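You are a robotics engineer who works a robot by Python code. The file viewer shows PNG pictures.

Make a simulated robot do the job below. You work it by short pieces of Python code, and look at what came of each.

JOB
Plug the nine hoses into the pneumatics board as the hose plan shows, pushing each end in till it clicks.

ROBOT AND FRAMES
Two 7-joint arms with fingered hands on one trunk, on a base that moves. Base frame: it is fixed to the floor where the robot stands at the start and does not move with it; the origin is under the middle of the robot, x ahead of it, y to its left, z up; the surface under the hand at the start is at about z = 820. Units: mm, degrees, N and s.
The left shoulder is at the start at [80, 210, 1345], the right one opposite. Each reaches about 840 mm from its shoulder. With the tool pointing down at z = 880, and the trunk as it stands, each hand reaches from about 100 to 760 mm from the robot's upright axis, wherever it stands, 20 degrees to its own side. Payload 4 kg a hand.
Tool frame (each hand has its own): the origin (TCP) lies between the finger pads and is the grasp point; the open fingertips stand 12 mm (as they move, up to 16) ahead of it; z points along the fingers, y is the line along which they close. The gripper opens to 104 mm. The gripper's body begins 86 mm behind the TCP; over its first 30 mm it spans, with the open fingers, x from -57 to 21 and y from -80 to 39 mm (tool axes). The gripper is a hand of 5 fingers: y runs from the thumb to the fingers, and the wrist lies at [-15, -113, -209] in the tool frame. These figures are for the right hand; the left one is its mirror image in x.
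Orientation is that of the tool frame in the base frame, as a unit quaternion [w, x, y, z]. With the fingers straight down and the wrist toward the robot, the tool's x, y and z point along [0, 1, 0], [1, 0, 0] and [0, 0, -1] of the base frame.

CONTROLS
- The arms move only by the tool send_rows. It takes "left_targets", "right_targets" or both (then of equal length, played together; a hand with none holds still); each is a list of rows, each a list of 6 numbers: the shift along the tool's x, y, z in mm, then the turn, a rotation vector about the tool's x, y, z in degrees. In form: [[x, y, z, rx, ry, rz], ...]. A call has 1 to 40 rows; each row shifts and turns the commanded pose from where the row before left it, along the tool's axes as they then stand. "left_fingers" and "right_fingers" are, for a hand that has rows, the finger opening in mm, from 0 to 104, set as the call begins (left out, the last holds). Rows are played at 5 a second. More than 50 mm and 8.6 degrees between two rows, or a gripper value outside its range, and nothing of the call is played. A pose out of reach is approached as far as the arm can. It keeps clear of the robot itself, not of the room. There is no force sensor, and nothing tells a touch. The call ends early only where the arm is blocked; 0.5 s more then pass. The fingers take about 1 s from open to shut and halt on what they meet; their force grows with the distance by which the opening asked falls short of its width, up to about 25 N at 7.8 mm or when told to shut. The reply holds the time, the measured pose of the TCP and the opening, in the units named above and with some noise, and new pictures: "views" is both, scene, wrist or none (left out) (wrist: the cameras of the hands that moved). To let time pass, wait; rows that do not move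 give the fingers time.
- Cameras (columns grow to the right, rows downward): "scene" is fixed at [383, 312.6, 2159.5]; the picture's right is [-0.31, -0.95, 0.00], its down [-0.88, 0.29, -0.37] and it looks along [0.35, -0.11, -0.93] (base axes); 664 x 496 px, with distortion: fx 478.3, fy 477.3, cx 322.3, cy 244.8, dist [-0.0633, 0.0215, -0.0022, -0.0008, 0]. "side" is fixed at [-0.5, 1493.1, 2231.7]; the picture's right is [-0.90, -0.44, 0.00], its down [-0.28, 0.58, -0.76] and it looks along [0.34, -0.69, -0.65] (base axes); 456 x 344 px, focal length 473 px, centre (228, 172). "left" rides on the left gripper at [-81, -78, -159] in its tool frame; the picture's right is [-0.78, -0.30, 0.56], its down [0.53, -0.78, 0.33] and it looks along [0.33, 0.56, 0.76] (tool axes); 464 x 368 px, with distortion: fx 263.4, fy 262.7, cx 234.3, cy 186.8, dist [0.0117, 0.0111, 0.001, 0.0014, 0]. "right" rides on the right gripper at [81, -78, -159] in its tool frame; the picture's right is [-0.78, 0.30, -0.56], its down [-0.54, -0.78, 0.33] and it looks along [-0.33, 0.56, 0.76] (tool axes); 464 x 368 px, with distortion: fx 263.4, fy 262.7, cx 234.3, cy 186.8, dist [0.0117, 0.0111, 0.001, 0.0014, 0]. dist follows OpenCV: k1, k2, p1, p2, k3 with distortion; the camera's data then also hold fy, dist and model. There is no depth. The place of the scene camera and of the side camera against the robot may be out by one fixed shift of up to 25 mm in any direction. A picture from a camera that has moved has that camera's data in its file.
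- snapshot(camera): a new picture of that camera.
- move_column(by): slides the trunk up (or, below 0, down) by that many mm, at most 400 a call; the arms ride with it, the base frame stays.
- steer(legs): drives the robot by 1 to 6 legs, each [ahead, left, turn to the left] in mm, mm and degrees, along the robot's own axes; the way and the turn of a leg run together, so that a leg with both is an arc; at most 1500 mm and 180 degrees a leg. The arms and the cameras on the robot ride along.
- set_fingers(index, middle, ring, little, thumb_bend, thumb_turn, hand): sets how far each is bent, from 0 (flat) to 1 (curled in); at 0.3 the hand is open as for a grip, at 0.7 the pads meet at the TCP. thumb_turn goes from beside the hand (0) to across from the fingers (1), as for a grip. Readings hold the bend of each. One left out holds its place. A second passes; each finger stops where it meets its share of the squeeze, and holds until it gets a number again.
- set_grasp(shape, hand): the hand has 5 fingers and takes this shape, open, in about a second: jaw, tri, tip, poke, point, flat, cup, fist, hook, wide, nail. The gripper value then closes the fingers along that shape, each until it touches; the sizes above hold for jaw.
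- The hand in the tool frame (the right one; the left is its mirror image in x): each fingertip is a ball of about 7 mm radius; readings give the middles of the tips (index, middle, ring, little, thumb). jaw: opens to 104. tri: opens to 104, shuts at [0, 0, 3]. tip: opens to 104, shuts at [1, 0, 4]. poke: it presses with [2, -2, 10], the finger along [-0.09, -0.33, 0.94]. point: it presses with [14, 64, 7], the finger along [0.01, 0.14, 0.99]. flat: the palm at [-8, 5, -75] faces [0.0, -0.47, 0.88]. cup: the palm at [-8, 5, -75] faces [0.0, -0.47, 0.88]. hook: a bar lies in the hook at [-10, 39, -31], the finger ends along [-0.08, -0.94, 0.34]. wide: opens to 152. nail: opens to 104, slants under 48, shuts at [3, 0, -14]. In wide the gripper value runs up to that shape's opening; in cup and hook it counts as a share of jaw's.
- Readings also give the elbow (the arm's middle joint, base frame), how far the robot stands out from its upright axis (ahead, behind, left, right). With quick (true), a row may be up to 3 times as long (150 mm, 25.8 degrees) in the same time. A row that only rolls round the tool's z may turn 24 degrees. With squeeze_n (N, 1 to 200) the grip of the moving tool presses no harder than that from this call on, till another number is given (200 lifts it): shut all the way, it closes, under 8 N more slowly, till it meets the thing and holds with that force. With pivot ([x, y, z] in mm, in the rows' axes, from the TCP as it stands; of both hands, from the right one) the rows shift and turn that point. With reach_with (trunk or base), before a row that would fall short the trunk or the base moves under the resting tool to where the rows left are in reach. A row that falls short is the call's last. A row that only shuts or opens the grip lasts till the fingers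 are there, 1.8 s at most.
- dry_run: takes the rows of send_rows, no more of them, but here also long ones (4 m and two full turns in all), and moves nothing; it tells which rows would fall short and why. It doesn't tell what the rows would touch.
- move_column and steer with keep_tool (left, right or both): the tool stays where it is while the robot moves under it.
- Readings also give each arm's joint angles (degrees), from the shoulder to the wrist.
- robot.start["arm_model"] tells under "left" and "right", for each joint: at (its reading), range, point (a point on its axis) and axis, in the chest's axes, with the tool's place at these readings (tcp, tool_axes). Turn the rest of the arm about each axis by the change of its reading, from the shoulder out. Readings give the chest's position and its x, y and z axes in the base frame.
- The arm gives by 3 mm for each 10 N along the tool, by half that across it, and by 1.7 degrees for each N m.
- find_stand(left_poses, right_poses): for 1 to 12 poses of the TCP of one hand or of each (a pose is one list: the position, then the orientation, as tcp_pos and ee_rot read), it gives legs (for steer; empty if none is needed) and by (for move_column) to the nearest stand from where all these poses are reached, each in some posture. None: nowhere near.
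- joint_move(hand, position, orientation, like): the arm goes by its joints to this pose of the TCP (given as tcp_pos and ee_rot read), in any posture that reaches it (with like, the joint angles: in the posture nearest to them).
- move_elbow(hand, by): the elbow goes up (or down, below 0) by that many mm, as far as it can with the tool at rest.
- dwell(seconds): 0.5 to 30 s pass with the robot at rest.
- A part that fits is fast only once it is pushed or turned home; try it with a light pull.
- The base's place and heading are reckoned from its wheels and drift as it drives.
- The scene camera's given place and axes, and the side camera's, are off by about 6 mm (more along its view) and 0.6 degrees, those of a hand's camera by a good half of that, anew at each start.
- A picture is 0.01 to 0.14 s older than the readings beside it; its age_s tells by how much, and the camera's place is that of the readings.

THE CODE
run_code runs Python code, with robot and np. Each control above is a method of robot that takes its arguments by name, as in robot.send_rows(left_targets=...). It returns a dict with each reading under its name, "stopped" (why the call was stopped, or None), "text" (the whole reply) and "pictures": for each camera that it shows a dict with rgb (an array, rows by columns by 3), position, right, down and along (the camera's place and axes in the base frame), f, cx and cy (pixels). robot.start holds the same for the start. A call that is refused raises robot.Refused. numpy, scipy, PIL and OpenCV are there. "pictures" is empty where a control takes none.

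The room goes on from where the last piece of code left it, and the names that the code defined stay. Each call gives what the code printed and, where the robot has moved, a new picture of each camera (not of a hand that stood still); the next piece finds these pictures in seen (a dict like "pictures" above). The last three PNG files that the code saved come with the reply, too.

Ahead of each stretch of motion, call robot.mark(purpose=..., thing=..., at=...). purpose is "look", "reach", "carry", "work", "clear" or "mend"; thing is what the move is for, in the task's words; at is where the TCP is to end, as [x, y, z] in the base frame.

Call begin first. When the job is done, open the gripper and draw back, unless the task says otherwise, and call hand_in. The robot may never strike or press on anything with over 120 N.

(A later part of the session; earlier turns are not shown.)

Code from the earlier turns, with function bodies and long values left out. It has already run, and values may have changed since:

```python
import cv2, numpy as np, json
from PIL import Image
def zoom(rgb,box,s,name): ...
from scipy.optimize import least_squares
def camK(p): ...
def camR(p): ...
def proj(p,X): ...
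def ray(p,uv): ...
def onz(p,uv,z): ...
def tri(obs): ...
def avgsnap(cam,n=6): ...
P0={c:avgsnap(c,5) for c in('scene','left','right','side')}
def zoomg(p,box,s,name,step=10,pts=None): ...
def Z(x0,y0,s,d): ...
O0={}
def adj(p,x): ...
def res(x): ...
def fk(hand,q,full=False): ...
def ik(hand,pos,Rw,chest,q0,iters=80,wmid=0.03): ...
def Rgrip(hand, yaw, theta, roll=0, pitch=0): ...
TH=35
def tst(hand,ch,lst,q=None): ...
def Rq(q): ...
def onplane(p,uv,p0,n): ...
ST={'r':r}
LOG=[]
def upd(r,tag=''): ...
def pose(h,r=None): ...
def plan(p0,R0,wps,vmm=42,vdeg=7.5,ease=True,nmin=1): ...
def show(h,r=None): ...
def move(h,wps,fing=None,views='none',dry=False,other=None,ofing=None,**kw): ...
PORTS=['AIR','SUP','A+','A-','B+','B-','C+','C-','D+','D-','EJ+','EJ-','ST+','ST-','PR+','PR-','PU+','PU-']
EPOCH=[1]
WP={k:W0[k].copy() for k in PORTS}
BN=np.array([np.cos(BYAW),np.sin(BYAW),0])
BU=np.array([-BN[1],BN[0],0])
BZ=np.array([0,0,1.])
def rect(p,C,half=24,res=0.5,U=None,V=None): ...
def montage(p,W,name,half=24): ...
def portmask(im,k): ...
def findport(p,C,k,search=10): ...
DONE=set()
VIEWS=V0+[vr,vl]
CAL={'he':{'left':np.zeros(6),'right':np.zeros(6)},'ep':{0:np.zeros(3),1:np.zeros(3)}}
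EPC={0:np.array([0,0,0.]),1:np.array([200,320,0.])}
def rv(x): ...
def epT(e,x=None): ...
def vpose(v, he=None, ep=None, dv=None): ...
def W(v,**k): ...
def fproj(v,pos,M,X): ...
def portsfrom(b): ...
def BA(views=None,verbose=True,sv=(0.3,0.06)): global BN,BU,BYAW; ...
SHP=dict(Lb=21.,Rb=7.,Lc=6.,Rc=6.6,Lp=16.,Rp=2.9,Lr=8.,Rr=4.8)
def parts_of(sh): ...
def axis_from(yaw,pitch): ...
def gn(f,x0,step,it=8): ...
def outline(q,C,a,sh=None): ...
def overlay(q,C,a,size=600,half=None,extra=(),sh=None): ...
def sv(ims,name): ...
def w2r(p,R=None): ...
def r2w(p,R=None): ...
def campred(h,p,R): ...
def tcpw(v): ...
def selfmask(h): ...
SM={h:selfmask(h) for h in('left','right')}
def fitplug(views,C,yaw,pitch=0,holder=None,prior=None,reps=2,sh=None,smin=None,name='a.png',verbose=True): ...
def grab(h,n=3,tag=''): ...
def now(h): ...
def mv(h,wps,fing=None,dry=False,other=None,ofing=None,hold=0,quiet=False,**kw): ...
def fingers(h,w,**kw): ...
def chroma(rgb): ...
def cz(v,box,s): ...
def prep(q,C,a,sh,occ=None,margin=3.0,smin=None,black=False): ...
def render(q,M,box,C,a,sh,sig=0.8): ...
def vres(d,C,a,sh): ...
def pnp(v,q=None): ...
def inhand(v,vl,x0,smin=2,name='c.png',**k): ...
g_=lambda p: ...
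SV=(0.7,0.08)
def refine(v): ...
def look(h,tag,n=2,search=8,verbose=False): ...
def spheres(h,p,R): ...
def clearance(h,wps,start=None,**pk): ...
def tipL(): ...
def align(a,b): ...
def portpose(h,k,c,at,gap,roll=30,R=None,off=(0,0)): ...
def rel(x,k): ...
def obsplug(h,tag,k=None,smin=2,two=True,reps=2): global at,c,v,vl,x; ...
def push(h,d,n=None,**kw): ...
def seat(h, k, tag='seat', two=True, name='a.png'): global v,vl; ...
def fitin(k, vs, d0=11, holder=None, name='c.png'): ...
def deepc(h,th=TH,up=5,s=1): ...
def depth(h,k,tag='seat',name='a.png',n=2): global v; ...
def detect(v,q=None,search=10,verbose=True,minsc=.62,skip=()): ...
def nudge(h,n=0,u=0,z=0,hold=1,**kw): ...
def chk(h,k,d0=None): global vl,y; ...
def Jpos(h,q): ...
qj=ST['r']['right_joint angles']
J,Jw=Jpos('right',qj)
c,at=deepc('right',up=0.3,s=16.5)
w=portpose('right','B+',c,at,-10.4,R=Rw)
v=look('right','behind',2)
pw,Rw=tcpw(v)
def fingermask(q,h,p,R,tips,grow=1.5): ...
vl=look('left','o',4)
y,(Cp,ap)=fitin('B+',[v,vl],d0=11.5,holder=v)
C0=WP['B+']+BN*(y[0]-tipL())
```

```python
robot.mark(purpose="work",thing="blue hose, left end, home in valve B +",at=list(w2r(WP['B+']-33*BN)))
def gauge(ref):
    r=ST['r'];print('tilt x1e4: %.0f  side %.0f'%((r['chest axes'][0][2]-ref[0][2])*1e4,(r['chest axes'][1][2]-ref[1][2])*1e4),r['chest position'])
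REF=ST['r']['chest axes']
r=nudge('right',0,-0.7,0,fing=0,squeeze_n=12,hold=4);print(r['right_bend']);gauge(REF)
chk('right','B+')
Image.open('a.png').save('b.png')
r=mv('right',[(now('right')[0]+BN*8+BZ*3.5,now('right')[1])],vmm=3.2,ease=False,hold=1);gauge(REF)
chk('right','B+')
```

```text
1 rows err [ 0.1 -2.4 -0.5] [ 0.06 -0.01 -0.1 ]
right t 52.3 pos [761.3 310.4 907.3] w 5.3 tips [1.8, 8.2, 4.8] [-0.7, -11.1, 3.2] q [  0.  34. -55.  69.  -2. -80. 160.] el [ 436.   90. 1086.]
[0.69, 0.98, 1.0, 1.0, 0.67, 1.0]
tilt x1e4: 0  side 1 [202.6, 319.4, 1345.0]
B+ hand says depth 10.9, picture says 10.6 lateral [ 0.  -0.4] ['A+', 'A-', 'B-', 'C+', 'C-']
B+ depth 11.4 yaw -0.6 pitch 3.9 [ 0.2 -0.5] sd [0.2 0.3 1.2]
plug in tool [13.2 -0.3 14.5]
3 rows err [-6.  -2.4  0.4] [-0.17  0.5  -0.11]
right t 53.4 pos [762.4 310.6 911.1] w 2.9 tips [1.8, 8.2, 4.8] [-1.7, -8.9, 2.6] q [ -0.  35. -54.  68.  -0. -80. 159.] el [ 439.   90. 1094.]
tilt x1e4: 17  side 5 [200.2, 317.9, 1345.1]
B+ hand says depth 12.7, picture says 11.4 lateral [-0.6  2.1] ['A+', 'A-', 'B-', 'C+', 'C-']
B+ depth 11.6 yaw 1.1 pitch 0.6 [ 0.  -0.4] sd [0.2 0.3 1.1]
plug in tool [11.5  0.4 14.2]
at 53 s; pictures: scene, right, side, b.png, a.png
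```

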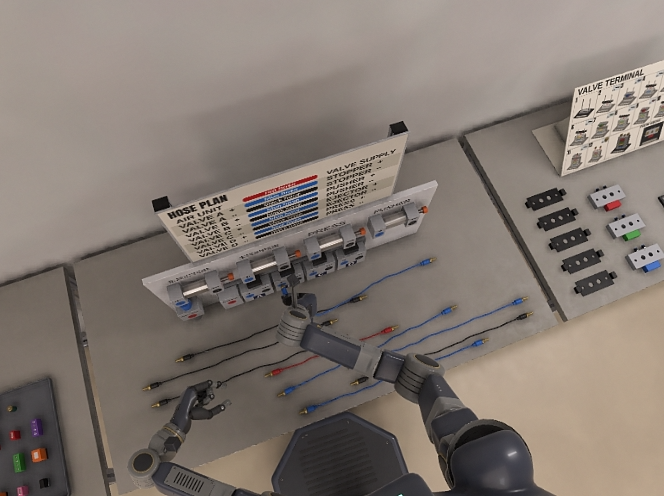

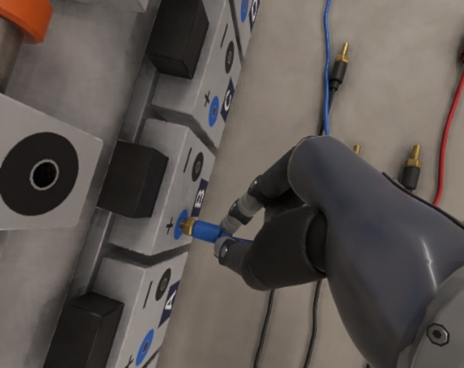

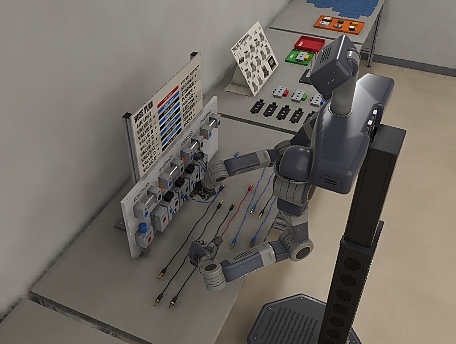

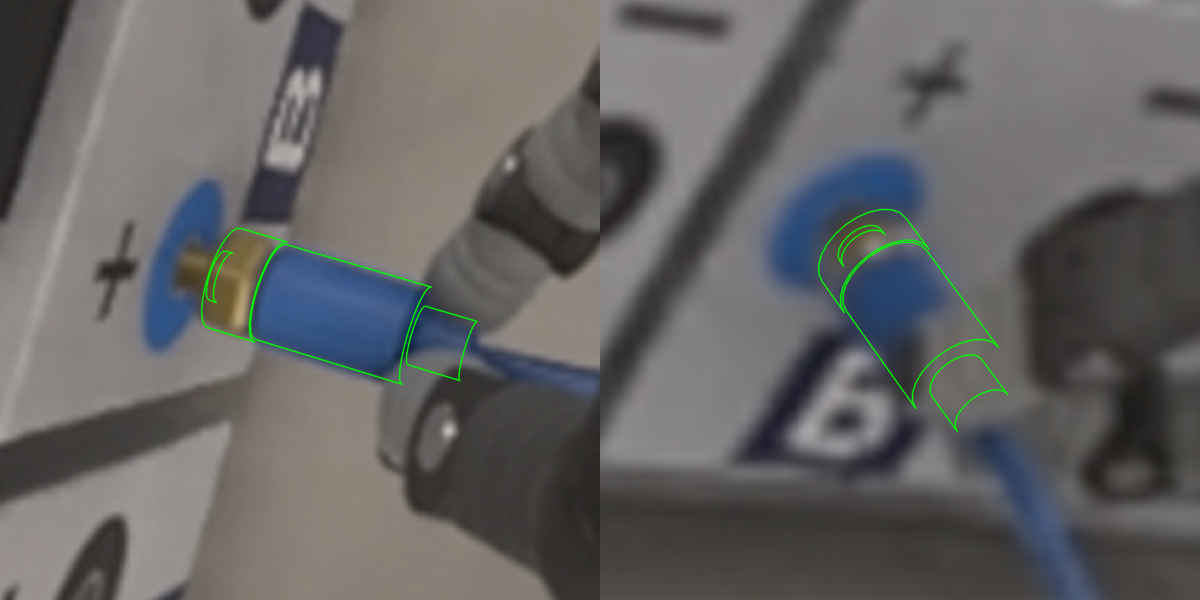

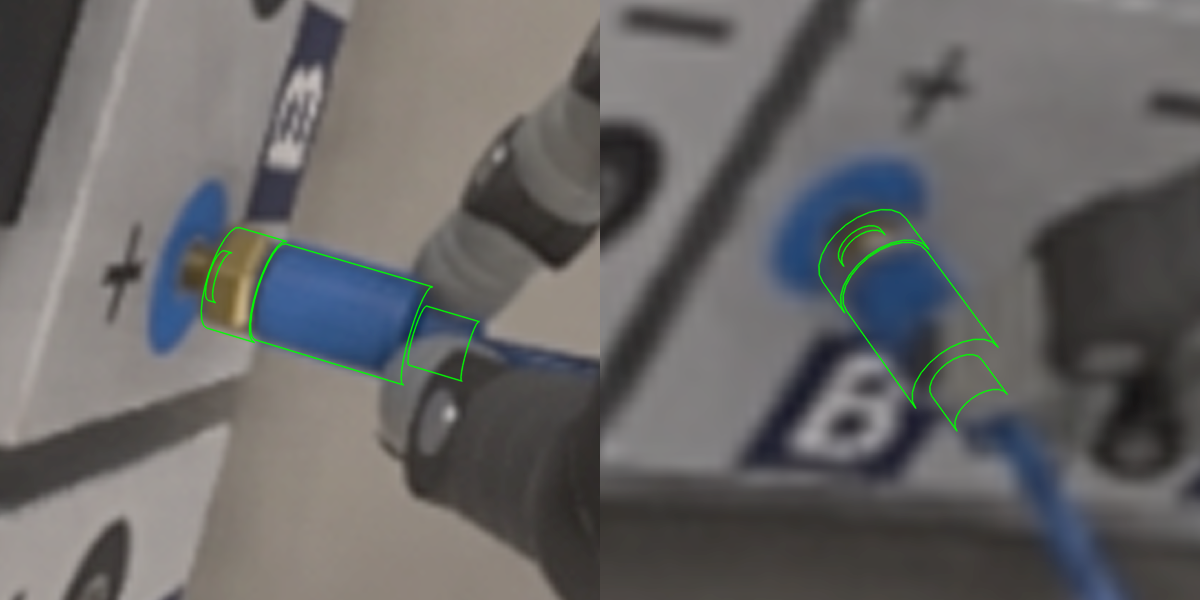

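```python
r=nudge('right',4,0.8,-1.8,hold=2);gauge(REF)
chk('right','B+')
```

```text
1 rows err [ 0.9 -2.   0.8] [ 0.03  0.09 -0.11]
right t 54.0 pos [767.1 311.1 908.9] w 2.7 tips [1.8, 8.2, 4.8] [-1.7, -8.9, 2.6] q [ -1.  35. -54.  67.  -0. -80. 159.] el [ 444.   91. 1094.]
tilt x1e4: 19  side 5 [200.0, 317.8, 1345.1]
B+ hand says depth 17.2, picture says 15.4 lateral [-0.3  1.2] ['A-', 'B-', 'C+', 'C-', 'ST-']
B+ depth 15.7 yaw 0.5 pitch 1.4 [ 0.1 -0.4] sd [0.2 0.4 1.3]
plug in tool [11.4  0.1 13.5]
at 54 s; pictures: scene, right, side, a.png
```

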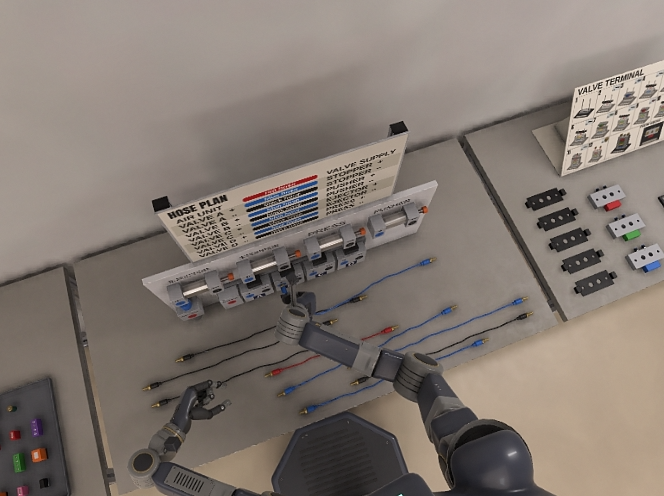

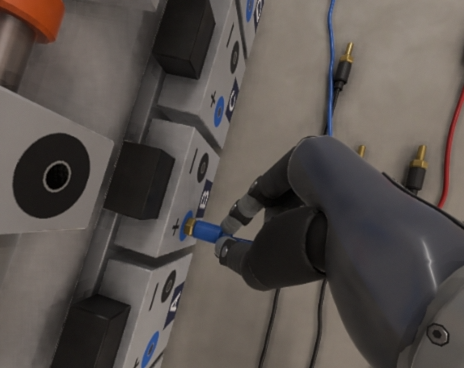

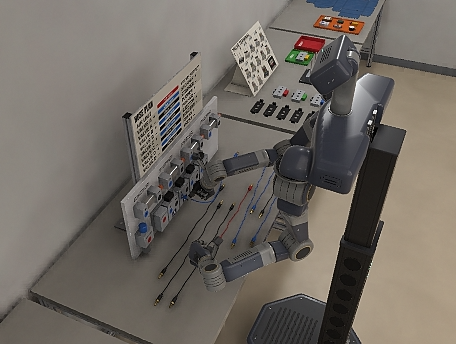

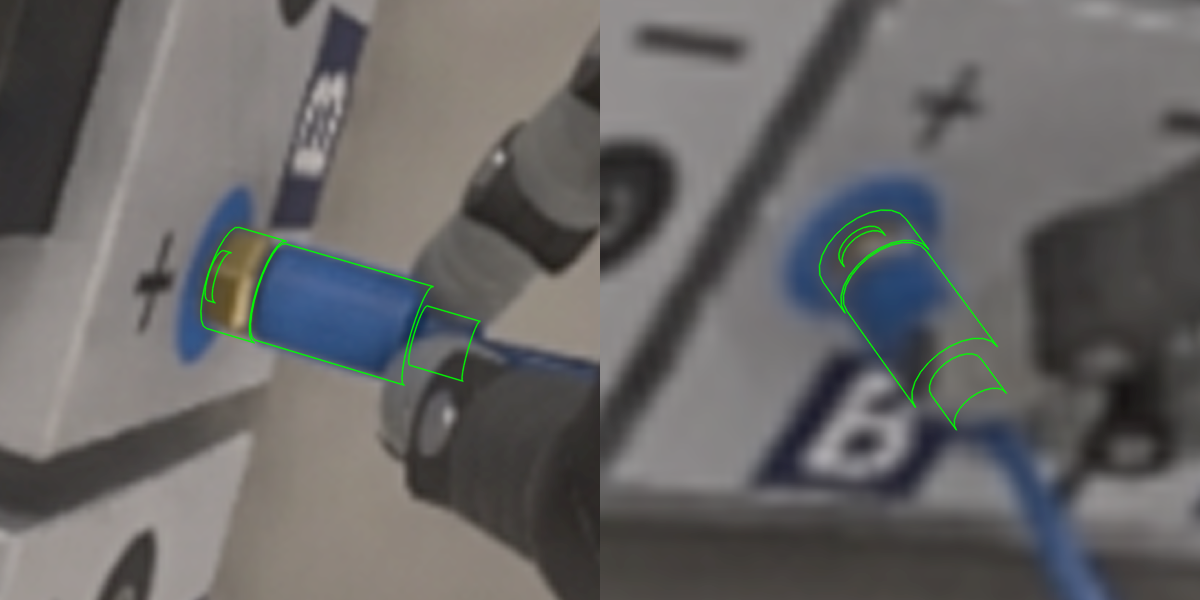

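```python
r=nudge('right',3,0.3,-0.7,hold=1);gauge(REF)
chk('right','B+')
```

```text
1 rows err [-2.5 -2.   0.3] [ 0.18  0.01 -0.02]
right t 54.5 pos [767.3 311.1 908.7] w 2.7 tips [1.8, 8.2, 4.8] [-1.7, -8.9, 2.6] q [ -1.  36. -54.  66.   0. -80. 159.] el [ 448.   94. 1092.]
tilt x1e4: 31  side 6 [200.2, 319.7, 1344.3]
B+ hand says depth 17.5, picture says 15.4 lateral [-0.4  1. ] ['A-', 'B-', 'C+', 'C-', 'ST-']
B+ depth 15.7 yaw 0.4 pitch 1.4 [ 0.  -0.4] sd [0.2 0.4 1.3]
plug in tool [11.2 -0.  13.2]
at 55 s; pictures: scene, side, a.png
```

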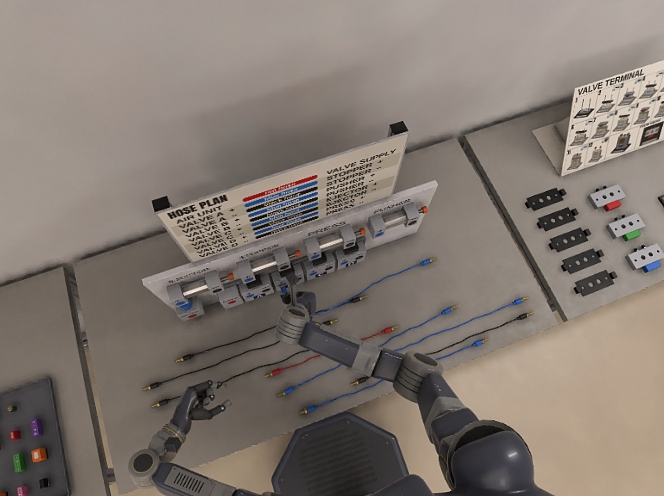

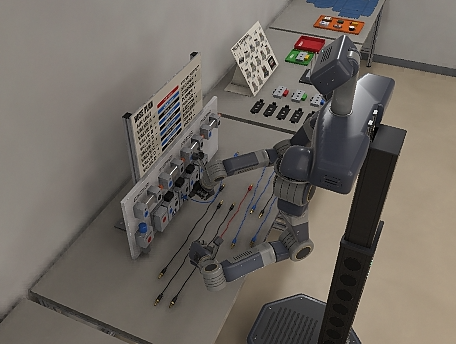

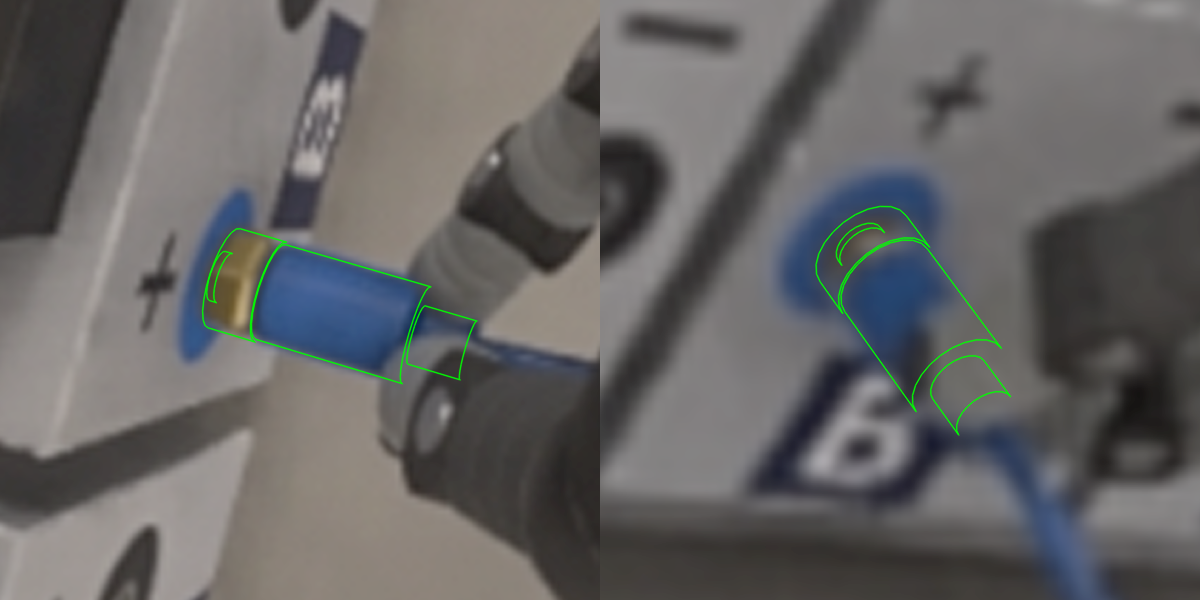

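```python
robot.mark(purpose="work",thing="blue hose, left end: light pull at valve B +",at=list(w2r(WP['B+']-38*BN)))
r=mv('right',[(now('right')[0]-BN*14-0.7*BU-0.5*BZ,now('right')[1])],vmm=5,ease=False,hold=1);gauge(REF)
chk('right','B+')
```

```text
3 rows err [10.6  1.   1.1] [ 0.3  -0.93 -0.12]
right t 55.7 pos [763.7 312.3 909.5] w 2.6 tips [2.3, 6.7, 3.9] [1.0, -8.7, 1.8] q [  0.  35. -56.  68.  -1. -80. 160.] el [ 439.   90. 1093.]
tilt x1e4: -5  side 2 [203.5, 318.7, 1344.8]
B+ hand says depth 14.7, picture says 15.2 lateral [-0.2  0.9] ['A-', 'B-', 'C+', 'C-']
B+ depth 15.7 yaw -0.3 pitch 1.5 [ 0.1 -0.4] sd [0.2 0.4 1.5]
plug in tool [13.5 -0.2 14.8]
at 56 s; pictures: scene, side, a.png
```

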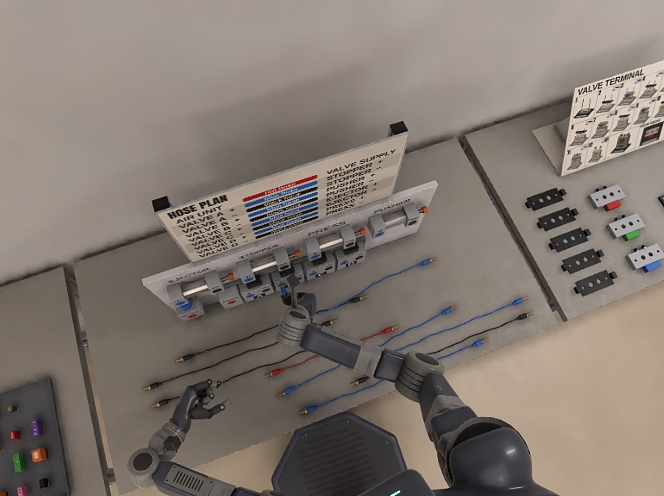

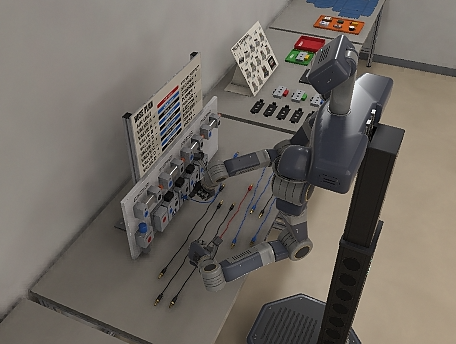

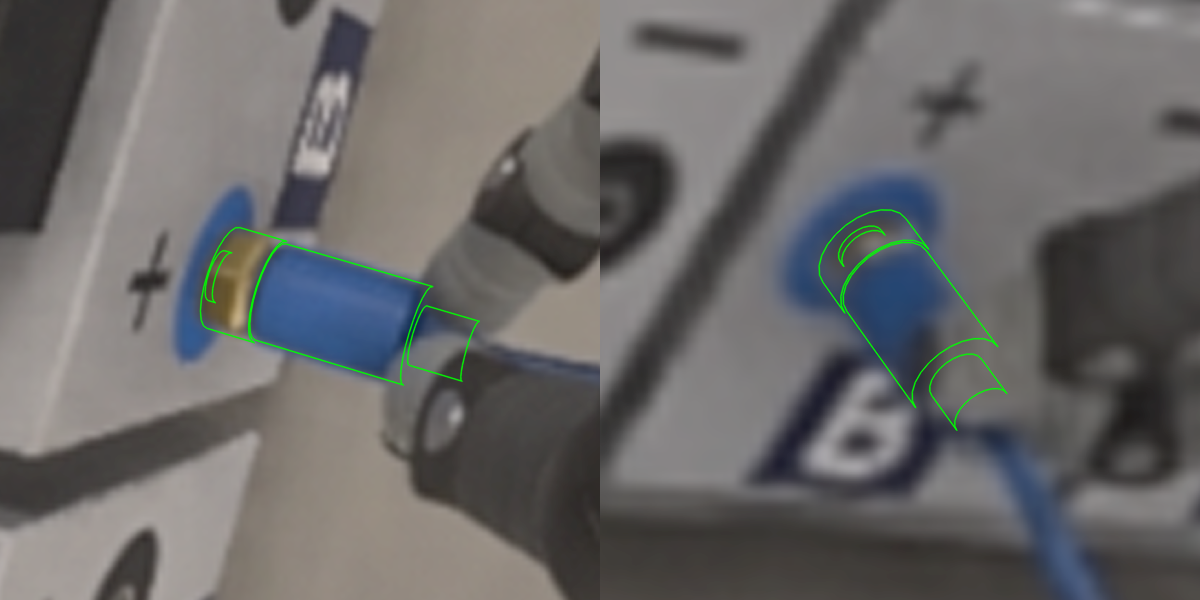

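```python
r=nudge('right',-3,0,0,hold=1);gauge(REF)
depth('right','B+',name='b.png')
```

```text
1 rows err [-3.  -2.4  3. ] [ 0.11 -0.08  0.04]
right t 56.6 pos [758.3 310.1 911.5] w 0.0 tips [1.5, 3.6, 4.2] [0.5, -7.2, 3.1] q [  1.  34. -56.  70.  -1. -81. 160.] el [ 438.   89. 1089.]
tilt x1e4: 6  side 3 [200.9, 318.3, 1344.9]
B+ hand says depth 8.7, picture says 15.0 lateral [-0.3  2.3] ['A+', 'A-', 'B-', 'C+', 'C-']
at 57 s; pictures: scene, right, side, b.png
```

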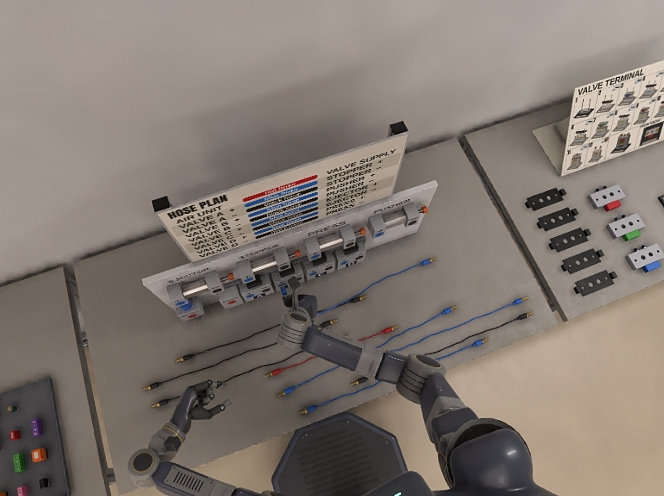

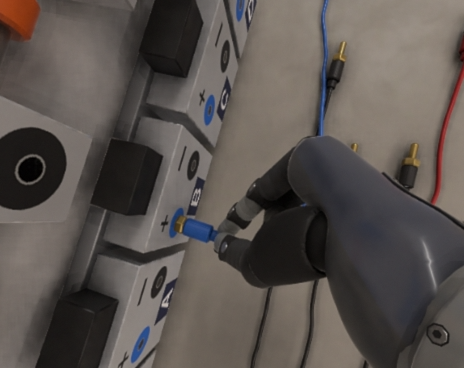

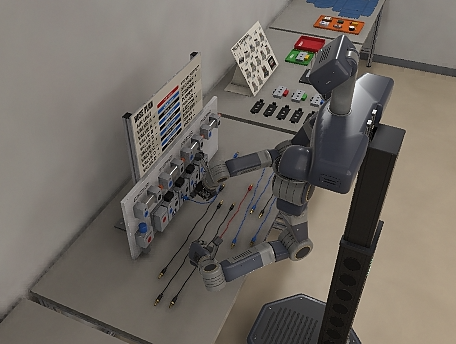

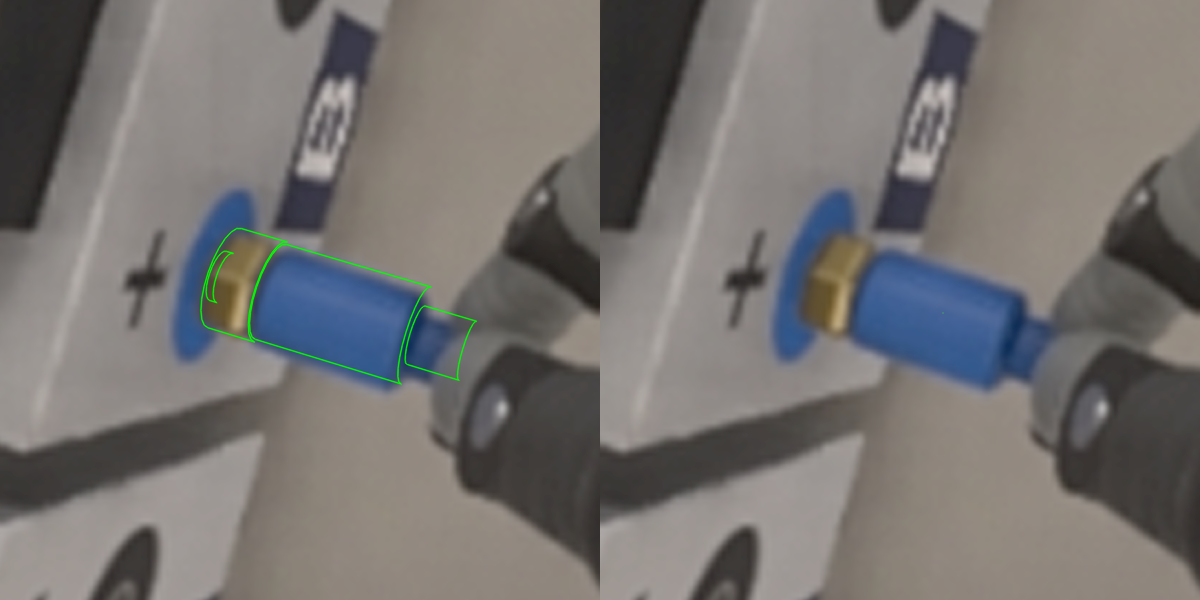

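```python
robot.mark(purpose="clear",thing="blue hose, left end, in valve B +",at=[560,290,950])
def retreat_wps(h,goal):
    p0,R0=now(h);s=1 if h=='right' else -1
    d=R0@np.array([-s*np.sin(np.radians(TH)),0,np.cos(np.radians(TH))])
    return [(p0-6*d-3*BN,R0),(p0-35*d-25*BN,R0),goal]
wps=retreat_wps('right',(np.array([565,285,955.]),Rgrip('right',90,58)))
clearance('right',wps);mv('right',wps,dry=True)
r=mv('right',wps,fing=24)
v=look('right','ready',3);vl=look('left','ready',3)
zoomg(v,(0,0,464,368),3,'a.png',20);zoomg(vl,(200,0,464,300),4,'b.png',20)
```

```text
clear: board (np.float64(40.9), 0, 4) table 88 other hand 210
15 rows: every row is in reach
15 rows err [ 0.1 -0.8 -2.3] [-0.09  0.09 -0.15]
right t 60.0 pos [566.3 286.5 952.7] w 23.5 tips [0.4, 20.1, 4.3] [-0.4, -20.3, 4.0] q [ -6. -21.   5. 104.  65. -49.  -8.] el [ 152.   97. 1071.]
at 60 s; pictures: scene, right, side, a.png, b.png
```

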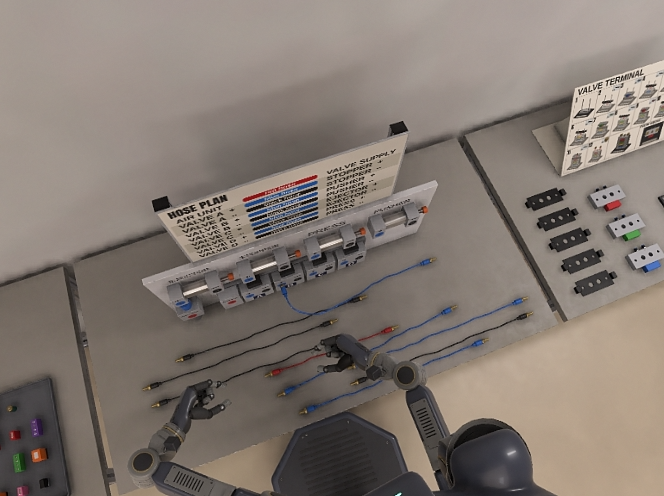

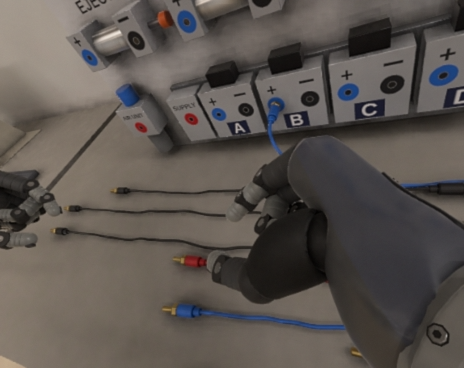

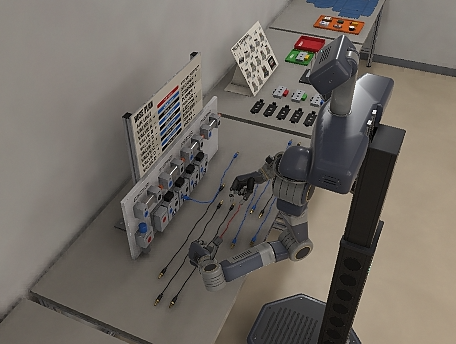

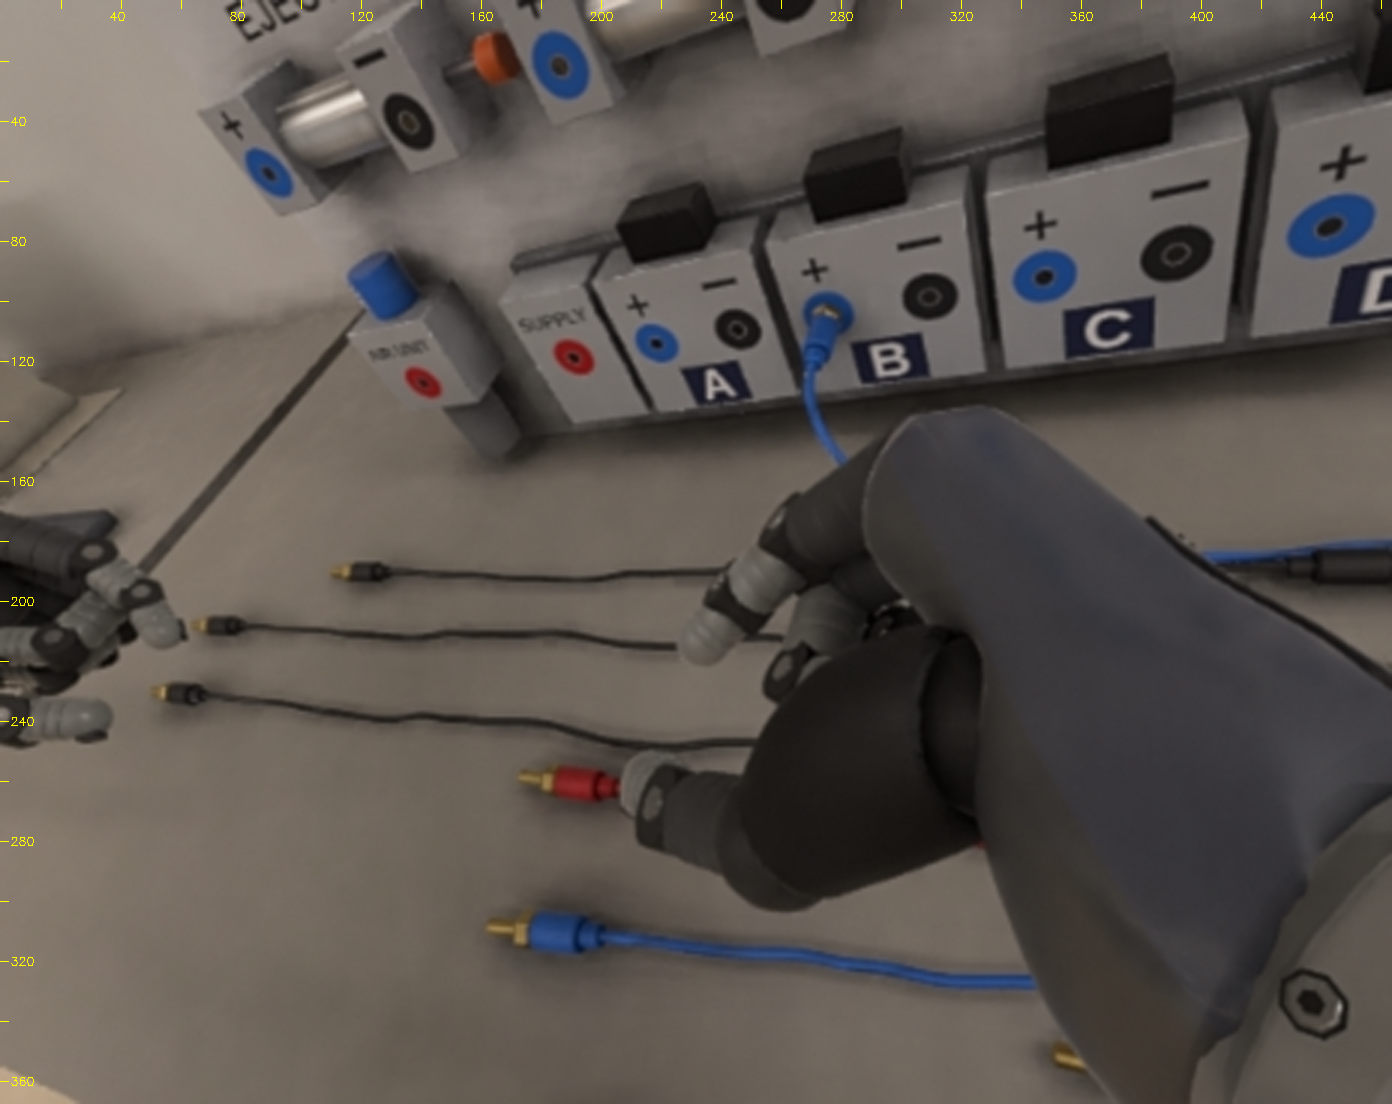

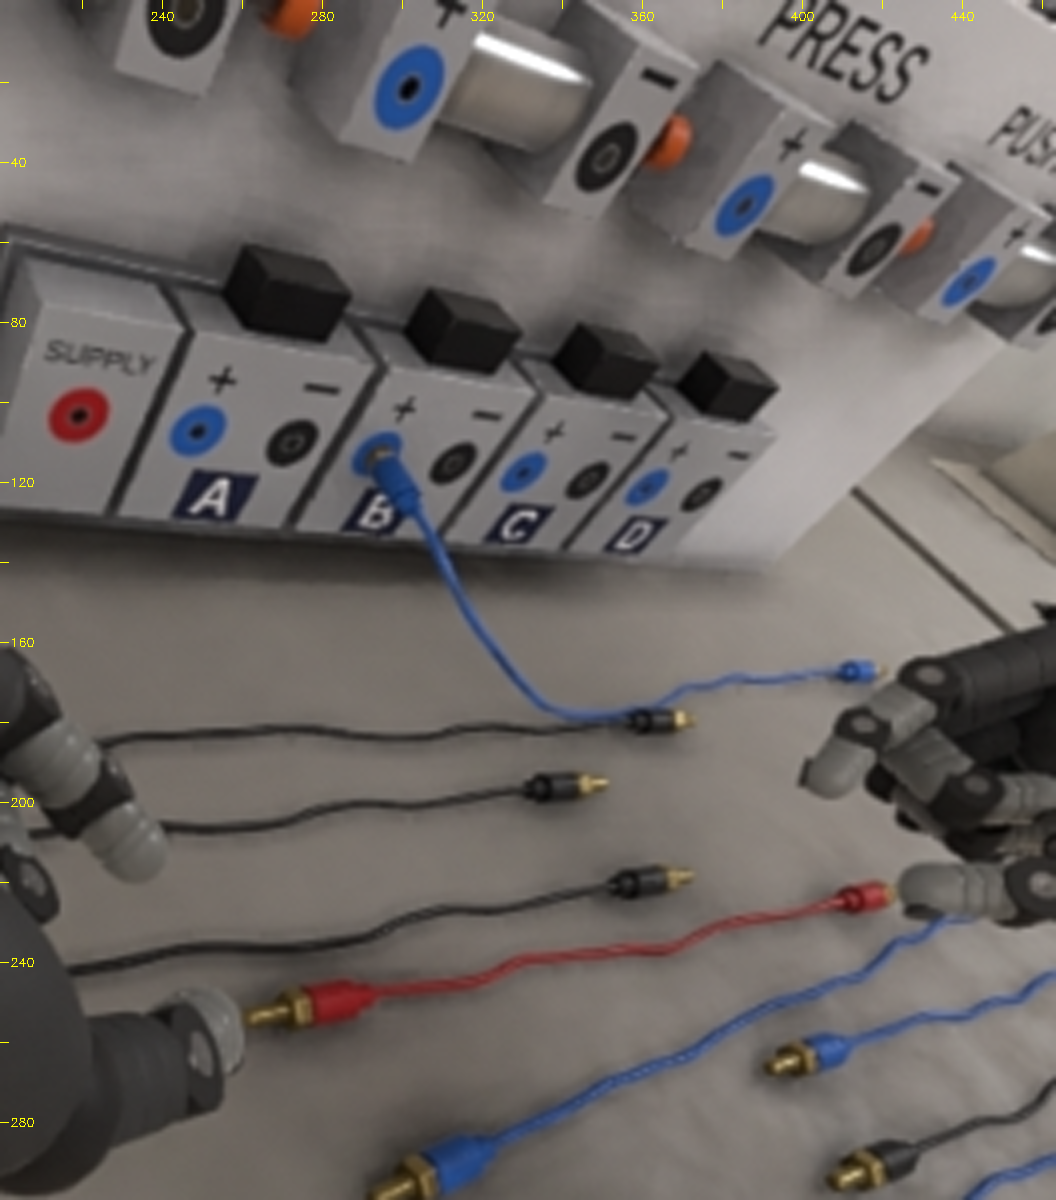

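```python
BA(sv=SV,verbose=False)
sc=avgsnap('scene',4);sd=avgsnap('side',4)
def calfixed(p,p0,obs):
    ks=[k for k in obs if k in WP];X=np.array([WP[k] for k in ks]+[PLG0[k] for k in obs if k in PLG0]);ob=np.array([obs[k] for k in ks]+[obs[k] for k in obs if k in PLG0])
    s=least_squares(lambda d:np.r_[((proj(adj(p0,d),X)-ob)/.3).ravel(),d[:3]/15,d[3:]/.5],np.zeros(6),loss='soft_l1');print(np.round(s.x,2),np.round(s.fun[:-6].std()*.3,2));return s.x
PLG0={}
for k in O0['scene']:
    if k[0]=='c':
        ps=[onz(W(VIEWS[i]),O0[h][k],830.0) for i,h in((0,'left'),(1,'right')) if k in O0[h]]
        if ps: PLG0[k]=np.mean(ps,0)
FX={c_:calfixed(None,P0[c_],O0[c_]) for c_ in('scene','side')}
def fixedcam(c_,n=3):
    p=adj(P0[c_],FX[c_]);p['rgb']=avgsnap(c_,n)['rgb'];return p
scw=adj(P0['scene'],FX['scene']);scw['rgb']=sc['rgb']
PLUG={}
for i in range(1,10):
    for e in'LR':
        if 'c%d%s'%(i,e) in O0['scene']:
            cc=PLG0.get('c%d%s'%(i,e),onz(scw,O0['scene']['c%d%s'%(i,e)],830));tt=onz(scw,O0['scene']['t%d%s'%(i,e)],827)-onz(scw,O0['scene']['c%d%s'%(i,e)],828.5)
            yaw=np.degrees(np.arctan2(tt[1],tt[0]));C=cc-13.5*axis_from(yaw,0);C[2]=827;PLUG[e+str(i)]=np.r_[C,yaw]
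for k in PLUG: print(k,np.round(PLUG[k],1))
def topview(p,x0=420,x1=820,y0=-380,y1=800,res=0.8,z=824):
    gx=np.arange(x1,x0,-res);gy=np.arange(y1,y0,-res);GY,GX=np.meshgrid(gy,gx)
    X=np.stack([GX,GY,GX*0+z],-1);M=camR(p);q=dict(p,dist=p.get('dist',np.zeros(5)),fy=p.get('fy',p['f']))
    uv=fproj(q,p['position'],M,X).astype(np.float32);uv[((X-p['position'])@M[2])<30]=-99
    im=cv2.remap(p['rgb'],uv[...,0],uv[...,1],cv2.INTER_CUBIC);im=np.clip(255*(im/255.)**.8,0,255).astype(np.uint8)
    st=50 if (y1-y0)>400 else 20
    for x_ in range(int(np.ceil(x0/st))*st,x1,st): Y=int((x1-x_)/res);cv2.line(im,(0,Y),(10,Y),(255,255,0),1);cv2.putText(im,str(x_),(12,Y+4),0,.4,(255,255,0),1)
    for y_ in range(int(np.ceil(y0/st))*st,y1,st): X_=int((y1-y_)/res);cv2.line(im,(X_,0),(X_,10),(255,255,0),1);cv2.putText(im,str(y_),(X_-12,22),0,.4,(255,255,0),1)
    return im
Image.fromarray(topview(scw)).save('a.png')
Image.fromarray(np.vstack([topview(W(u),650,780,40,300,.25) for u in(v,vl)])).save('b.png')
```

```text
[14.63 10.   10.42  0.24  0.05 -0.11] 0.2
[12.46 14.67 -0.6  -0.11  0.17 -0.24] 0.26
L1 [735.2 386.3 827.   91.3]
R1 [ 757.3 -118.7  827.   -82.6]
L2 [701.3 627.1 827.   91.9]
R2 [712.8 122.1 827.  -86.1]
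L3 [653.7 731.3 827.   90.2]
R3 [672.8 225.2 827.  -86. ]
L4 [601.9 715.1 827.   89.8]
R4 [620.  211.  827.  -85.4]
L5 [587.2 400.5 827.   91.6]
R5 [600.5  67.8 827.  -85.5]
L6 [527.  381.9 827.   92.3]
R6 [ 601.2 -117.1  827.   -82.6]
L7 [535.7 178.5 827.   89. ]
R7 [ 560.4 -326.   827.   -88.2]
L8 [492.9 184.9 827.   90.2]
L9 [464.  339.8 827.   89.6]
R9 [ 486.4 -164.2  827.   -87.8]
at 60 s; pictures: a.png, b.png
```

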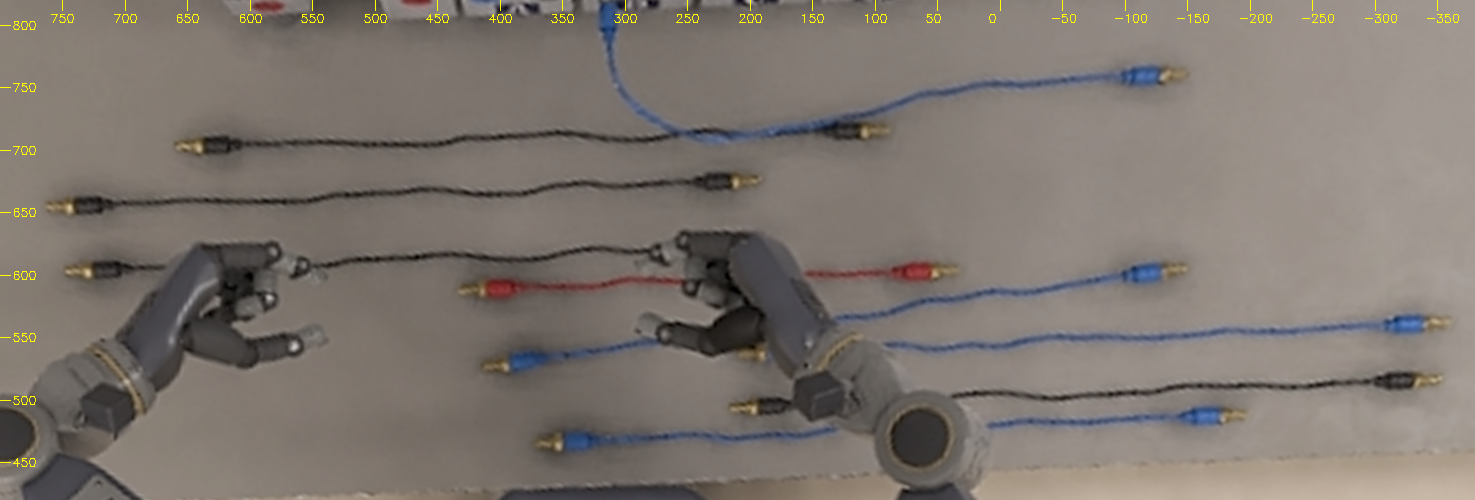

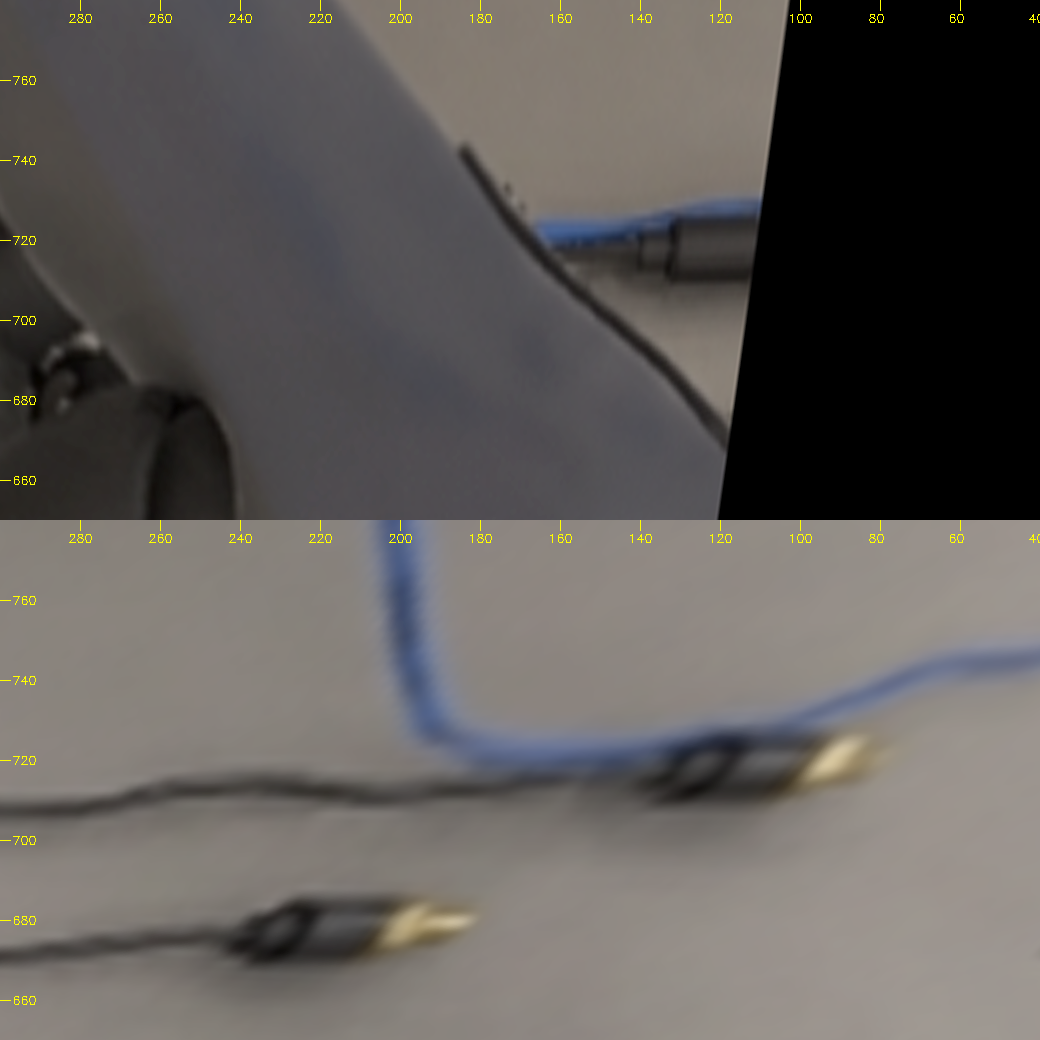

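```python
def drive(dy,dx=0,look_=True):
    e=EPOCH[0];Re,te=epT(e);b=ST['r']['robot x, y, heading'];hd=np.radians(b[2]);Rb=np.array([[np.cos(hd),np.sin(hd)],[-np.sin(hd),np.cos(hd)]])
    leg=Rb@[dx,dy]
    r=upd(robot.steer(legs=[[float(leg[0]),float(leg[1]),0]]),'drive')
    b=r['robot x, y, heading'];EPOCH[0]=e+1;EPC[e+1]=np.array([b[0],b[1],0.])
    w=Re@EPC[e+1]+te-EPC[e+1];CAL['ep'][e+1]=np.array([w[0],w[1],CAL['ep'][e][2]])
    print('base',b,'t',r['t'])
    if look_: return reloc()
def reloc(hands=('left','right')):
    e=EPOCH[0];vs=[grab(h,2,'reloc') for h in hands];x0=CAL['ep'][e].copy()
    for it,search in enumerate((16,8)):
        for u in vs:
            q=W(u);u['obs']={}
            if it: detect(u,q,search=search,verbose=False,minsc=.78);continue
            th=np.linspace(0,2*np.pi,16)
            for k in PORTS:
                if k in DONE: continue
                w=WP[k]-q['position']
                if w@BN/np.linalg.norm(w)<.25: continue
                o=findport(q,WP[k],k,search)
                if o and o[1]>.8 and 10.5<o[2]<12.3 and not SM[u['hand']][int(np.clip(o[0][1],0,367)),int(np.clip(o[0][0],0,463))]: u['obs'][k]=o[0]
        def f(x):
            o=[(x[:3]-x0)/[8,8,.5],x[3:]/np.tile([SV[0]]*3+[SV[1]]*3,len(vs))]
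            for i,u in enumerate(vs):
                if u['obs']: o.append(((fproj(u,*vpose(u,ep=x[:3],dv=x[3+6*i:9+6*i]),np.array([WP[k] for k in u['obs']]))-np.array(list(u['obs'].values())))/.12).ravel())
            return np.concatenate(o)
        s=least_squares(f,np.r_[CAL['ep'][e],np.zeros(6*len(vs))],loss='soft_l1',f_scale=2)
        CAL['ep'][e]=s.x[:3]
        for i,u in enumerate(vs): u['dv']=s.x[3+6*i:9+6*i]
    print('epoch',e,np.round(CAL['ep'][e],2),'was',np.round(x0,2),[len(u['obs']) for u in vs],'max res %.2f'%(np.abs(s.fun[3+6*len(vs):]).max()*.12))
    VIEWS.extend(vs);return vs
ZP=827.0
def locate(name,vs,holder=None,out='c.png'):
    C=PLUG[name]
    # coarse search on the table, then fit
    best=None;q=W(vs[0]);a=axis_from(C[3],0);b=np.cross(BZ,a)
    x=fitplug(vs,C[:3],C[3],holder=holder,prior=lambda x:np.array([(x[2]-ZP)/.15,x[4]/.2]),reps=3,name=out)
    print(name,'moved by',np.round(x[:4]-C,1));PLUG[name]=x[:4].copy();return x
robot.mark(purpose="reach",thing="second black hose, right end",at=[672,243,832])
vs=drive(-230)
locate('R3',[vs[0]])
```

```text
base [198.9, 84.4, -0.7] t 61.9
epoch 2 [ 0.24 -1.31  0.3 ] was [-0.42 -3.69  0.19] [11, 14] max res 0.09
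plug [674.2  225.93 826.98 -85.85   0.01] sd [0.75 0.38 0.15 1.89 0.2 ] rms 5.8
R3 moved by [ 1.4  0.7 -0.   0.1]
at 62 s; pictures: scene, right, left, side, c.png
```

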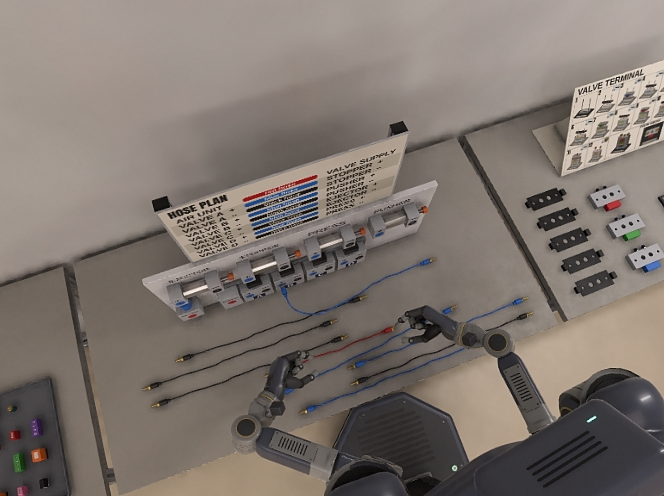

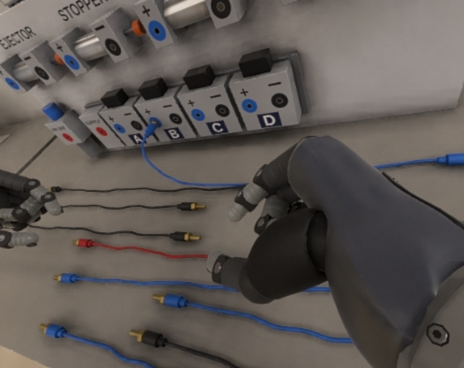

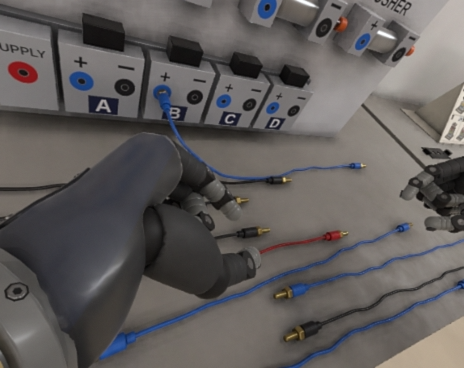

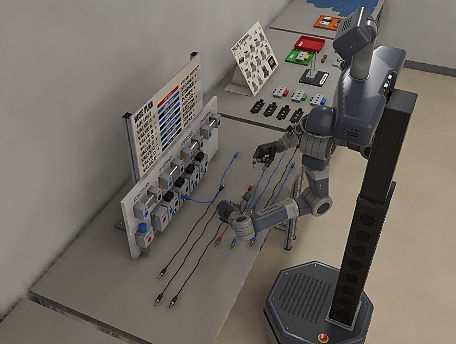

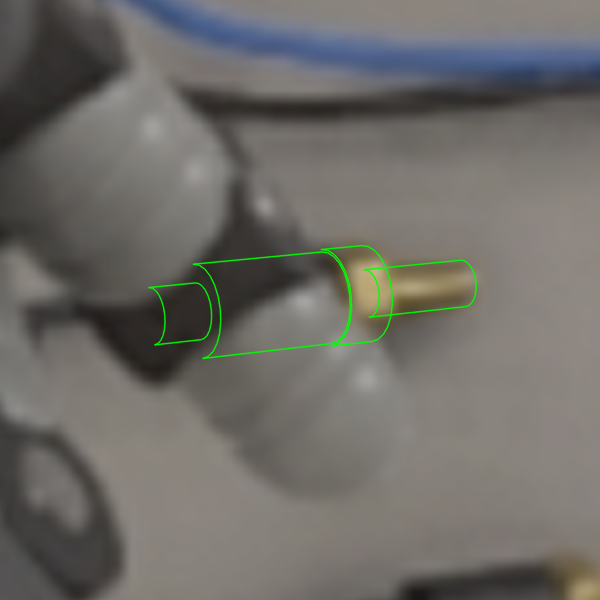

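```python
ZC={'left':831.6,'right':831.6};SG=15.3
def grippose(h,name,dz=0,side=0):
    C=PLUG[name];R=Rgrip(h,C[3],TH);a=axis_from(C[3],0)
    p=C[:3]-SG*a-R@np.array([0,-0.6+side,3.8]);p[2]=ZC[h]+dz
    return p,R
def hover(h,name,via=None,dz=16,fing=20,**k):
    p,R=grippose(h,name,dz);p0,R0=now(h)
    wps=(via or [])+[(p+[0,0,28]+(p0-p)*[.12,.12,0],R),(p,R)]
    clearance(h,wps);d=mv(h,wps,dry=True)
    if 'every row' not in d['text']: return
    mv(h,wps,fing=fing,squeeze_n=12,**k)
    return relook(h,name)
def relook(h,name):
    global v,vl
    o='left' if h=='right' else 'right'
    v=look(h,'hover');vl=look(o,'o')
    uv=proj(W(vl),PLUG[name][:3])[0];use=[v]
    if (0<uv).all() and uv[0]<463 and uv[1]<367 and not SM[o][int(uv[1]),int(uv[0])] and USE2: use.append(vl)
    x=locate(name,use,holder=[v],out=None)
    ims=[overlay(W(u),x[:3],axis_from(x[3],0),500) for u in use]
    C=x[:3];ims.append(cv2.resize(topview(W(v),int(C[0]-60),int(C[0]+60),int(C[1]-60),int(C[1]+60),.24),(500,500)))
    sv(ims,'c.png');return x
USE2=True
x=hover('left','R3')
```

```text
clear: board (np.float64(88.4), 5, 3) table 17 other hand 184
6 rows: every row is in reach
6 rows err [-2.3 -2.8  1.1] [ 0.34 -0.05 -0.01]
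left t 63.5 pos [671.8 239.5 848.7] w 18.8 tips [-0.2, 16.7, 4.4] [0.0, -18.1, 3.2] q [ 69.  -1. -53.  81.  44. -52. -19.] el [ 260.  285. 1045.]
plug [674.61 226.69 827.21 -87.85   0.17] sd [0.2  0.09 0.13 0.51 0.19] rms 5.3
R3 moved by [ 0.4  0.8  0.2 -2. ]
at 63 s; pictures: scene, right, left, side, c.png
```

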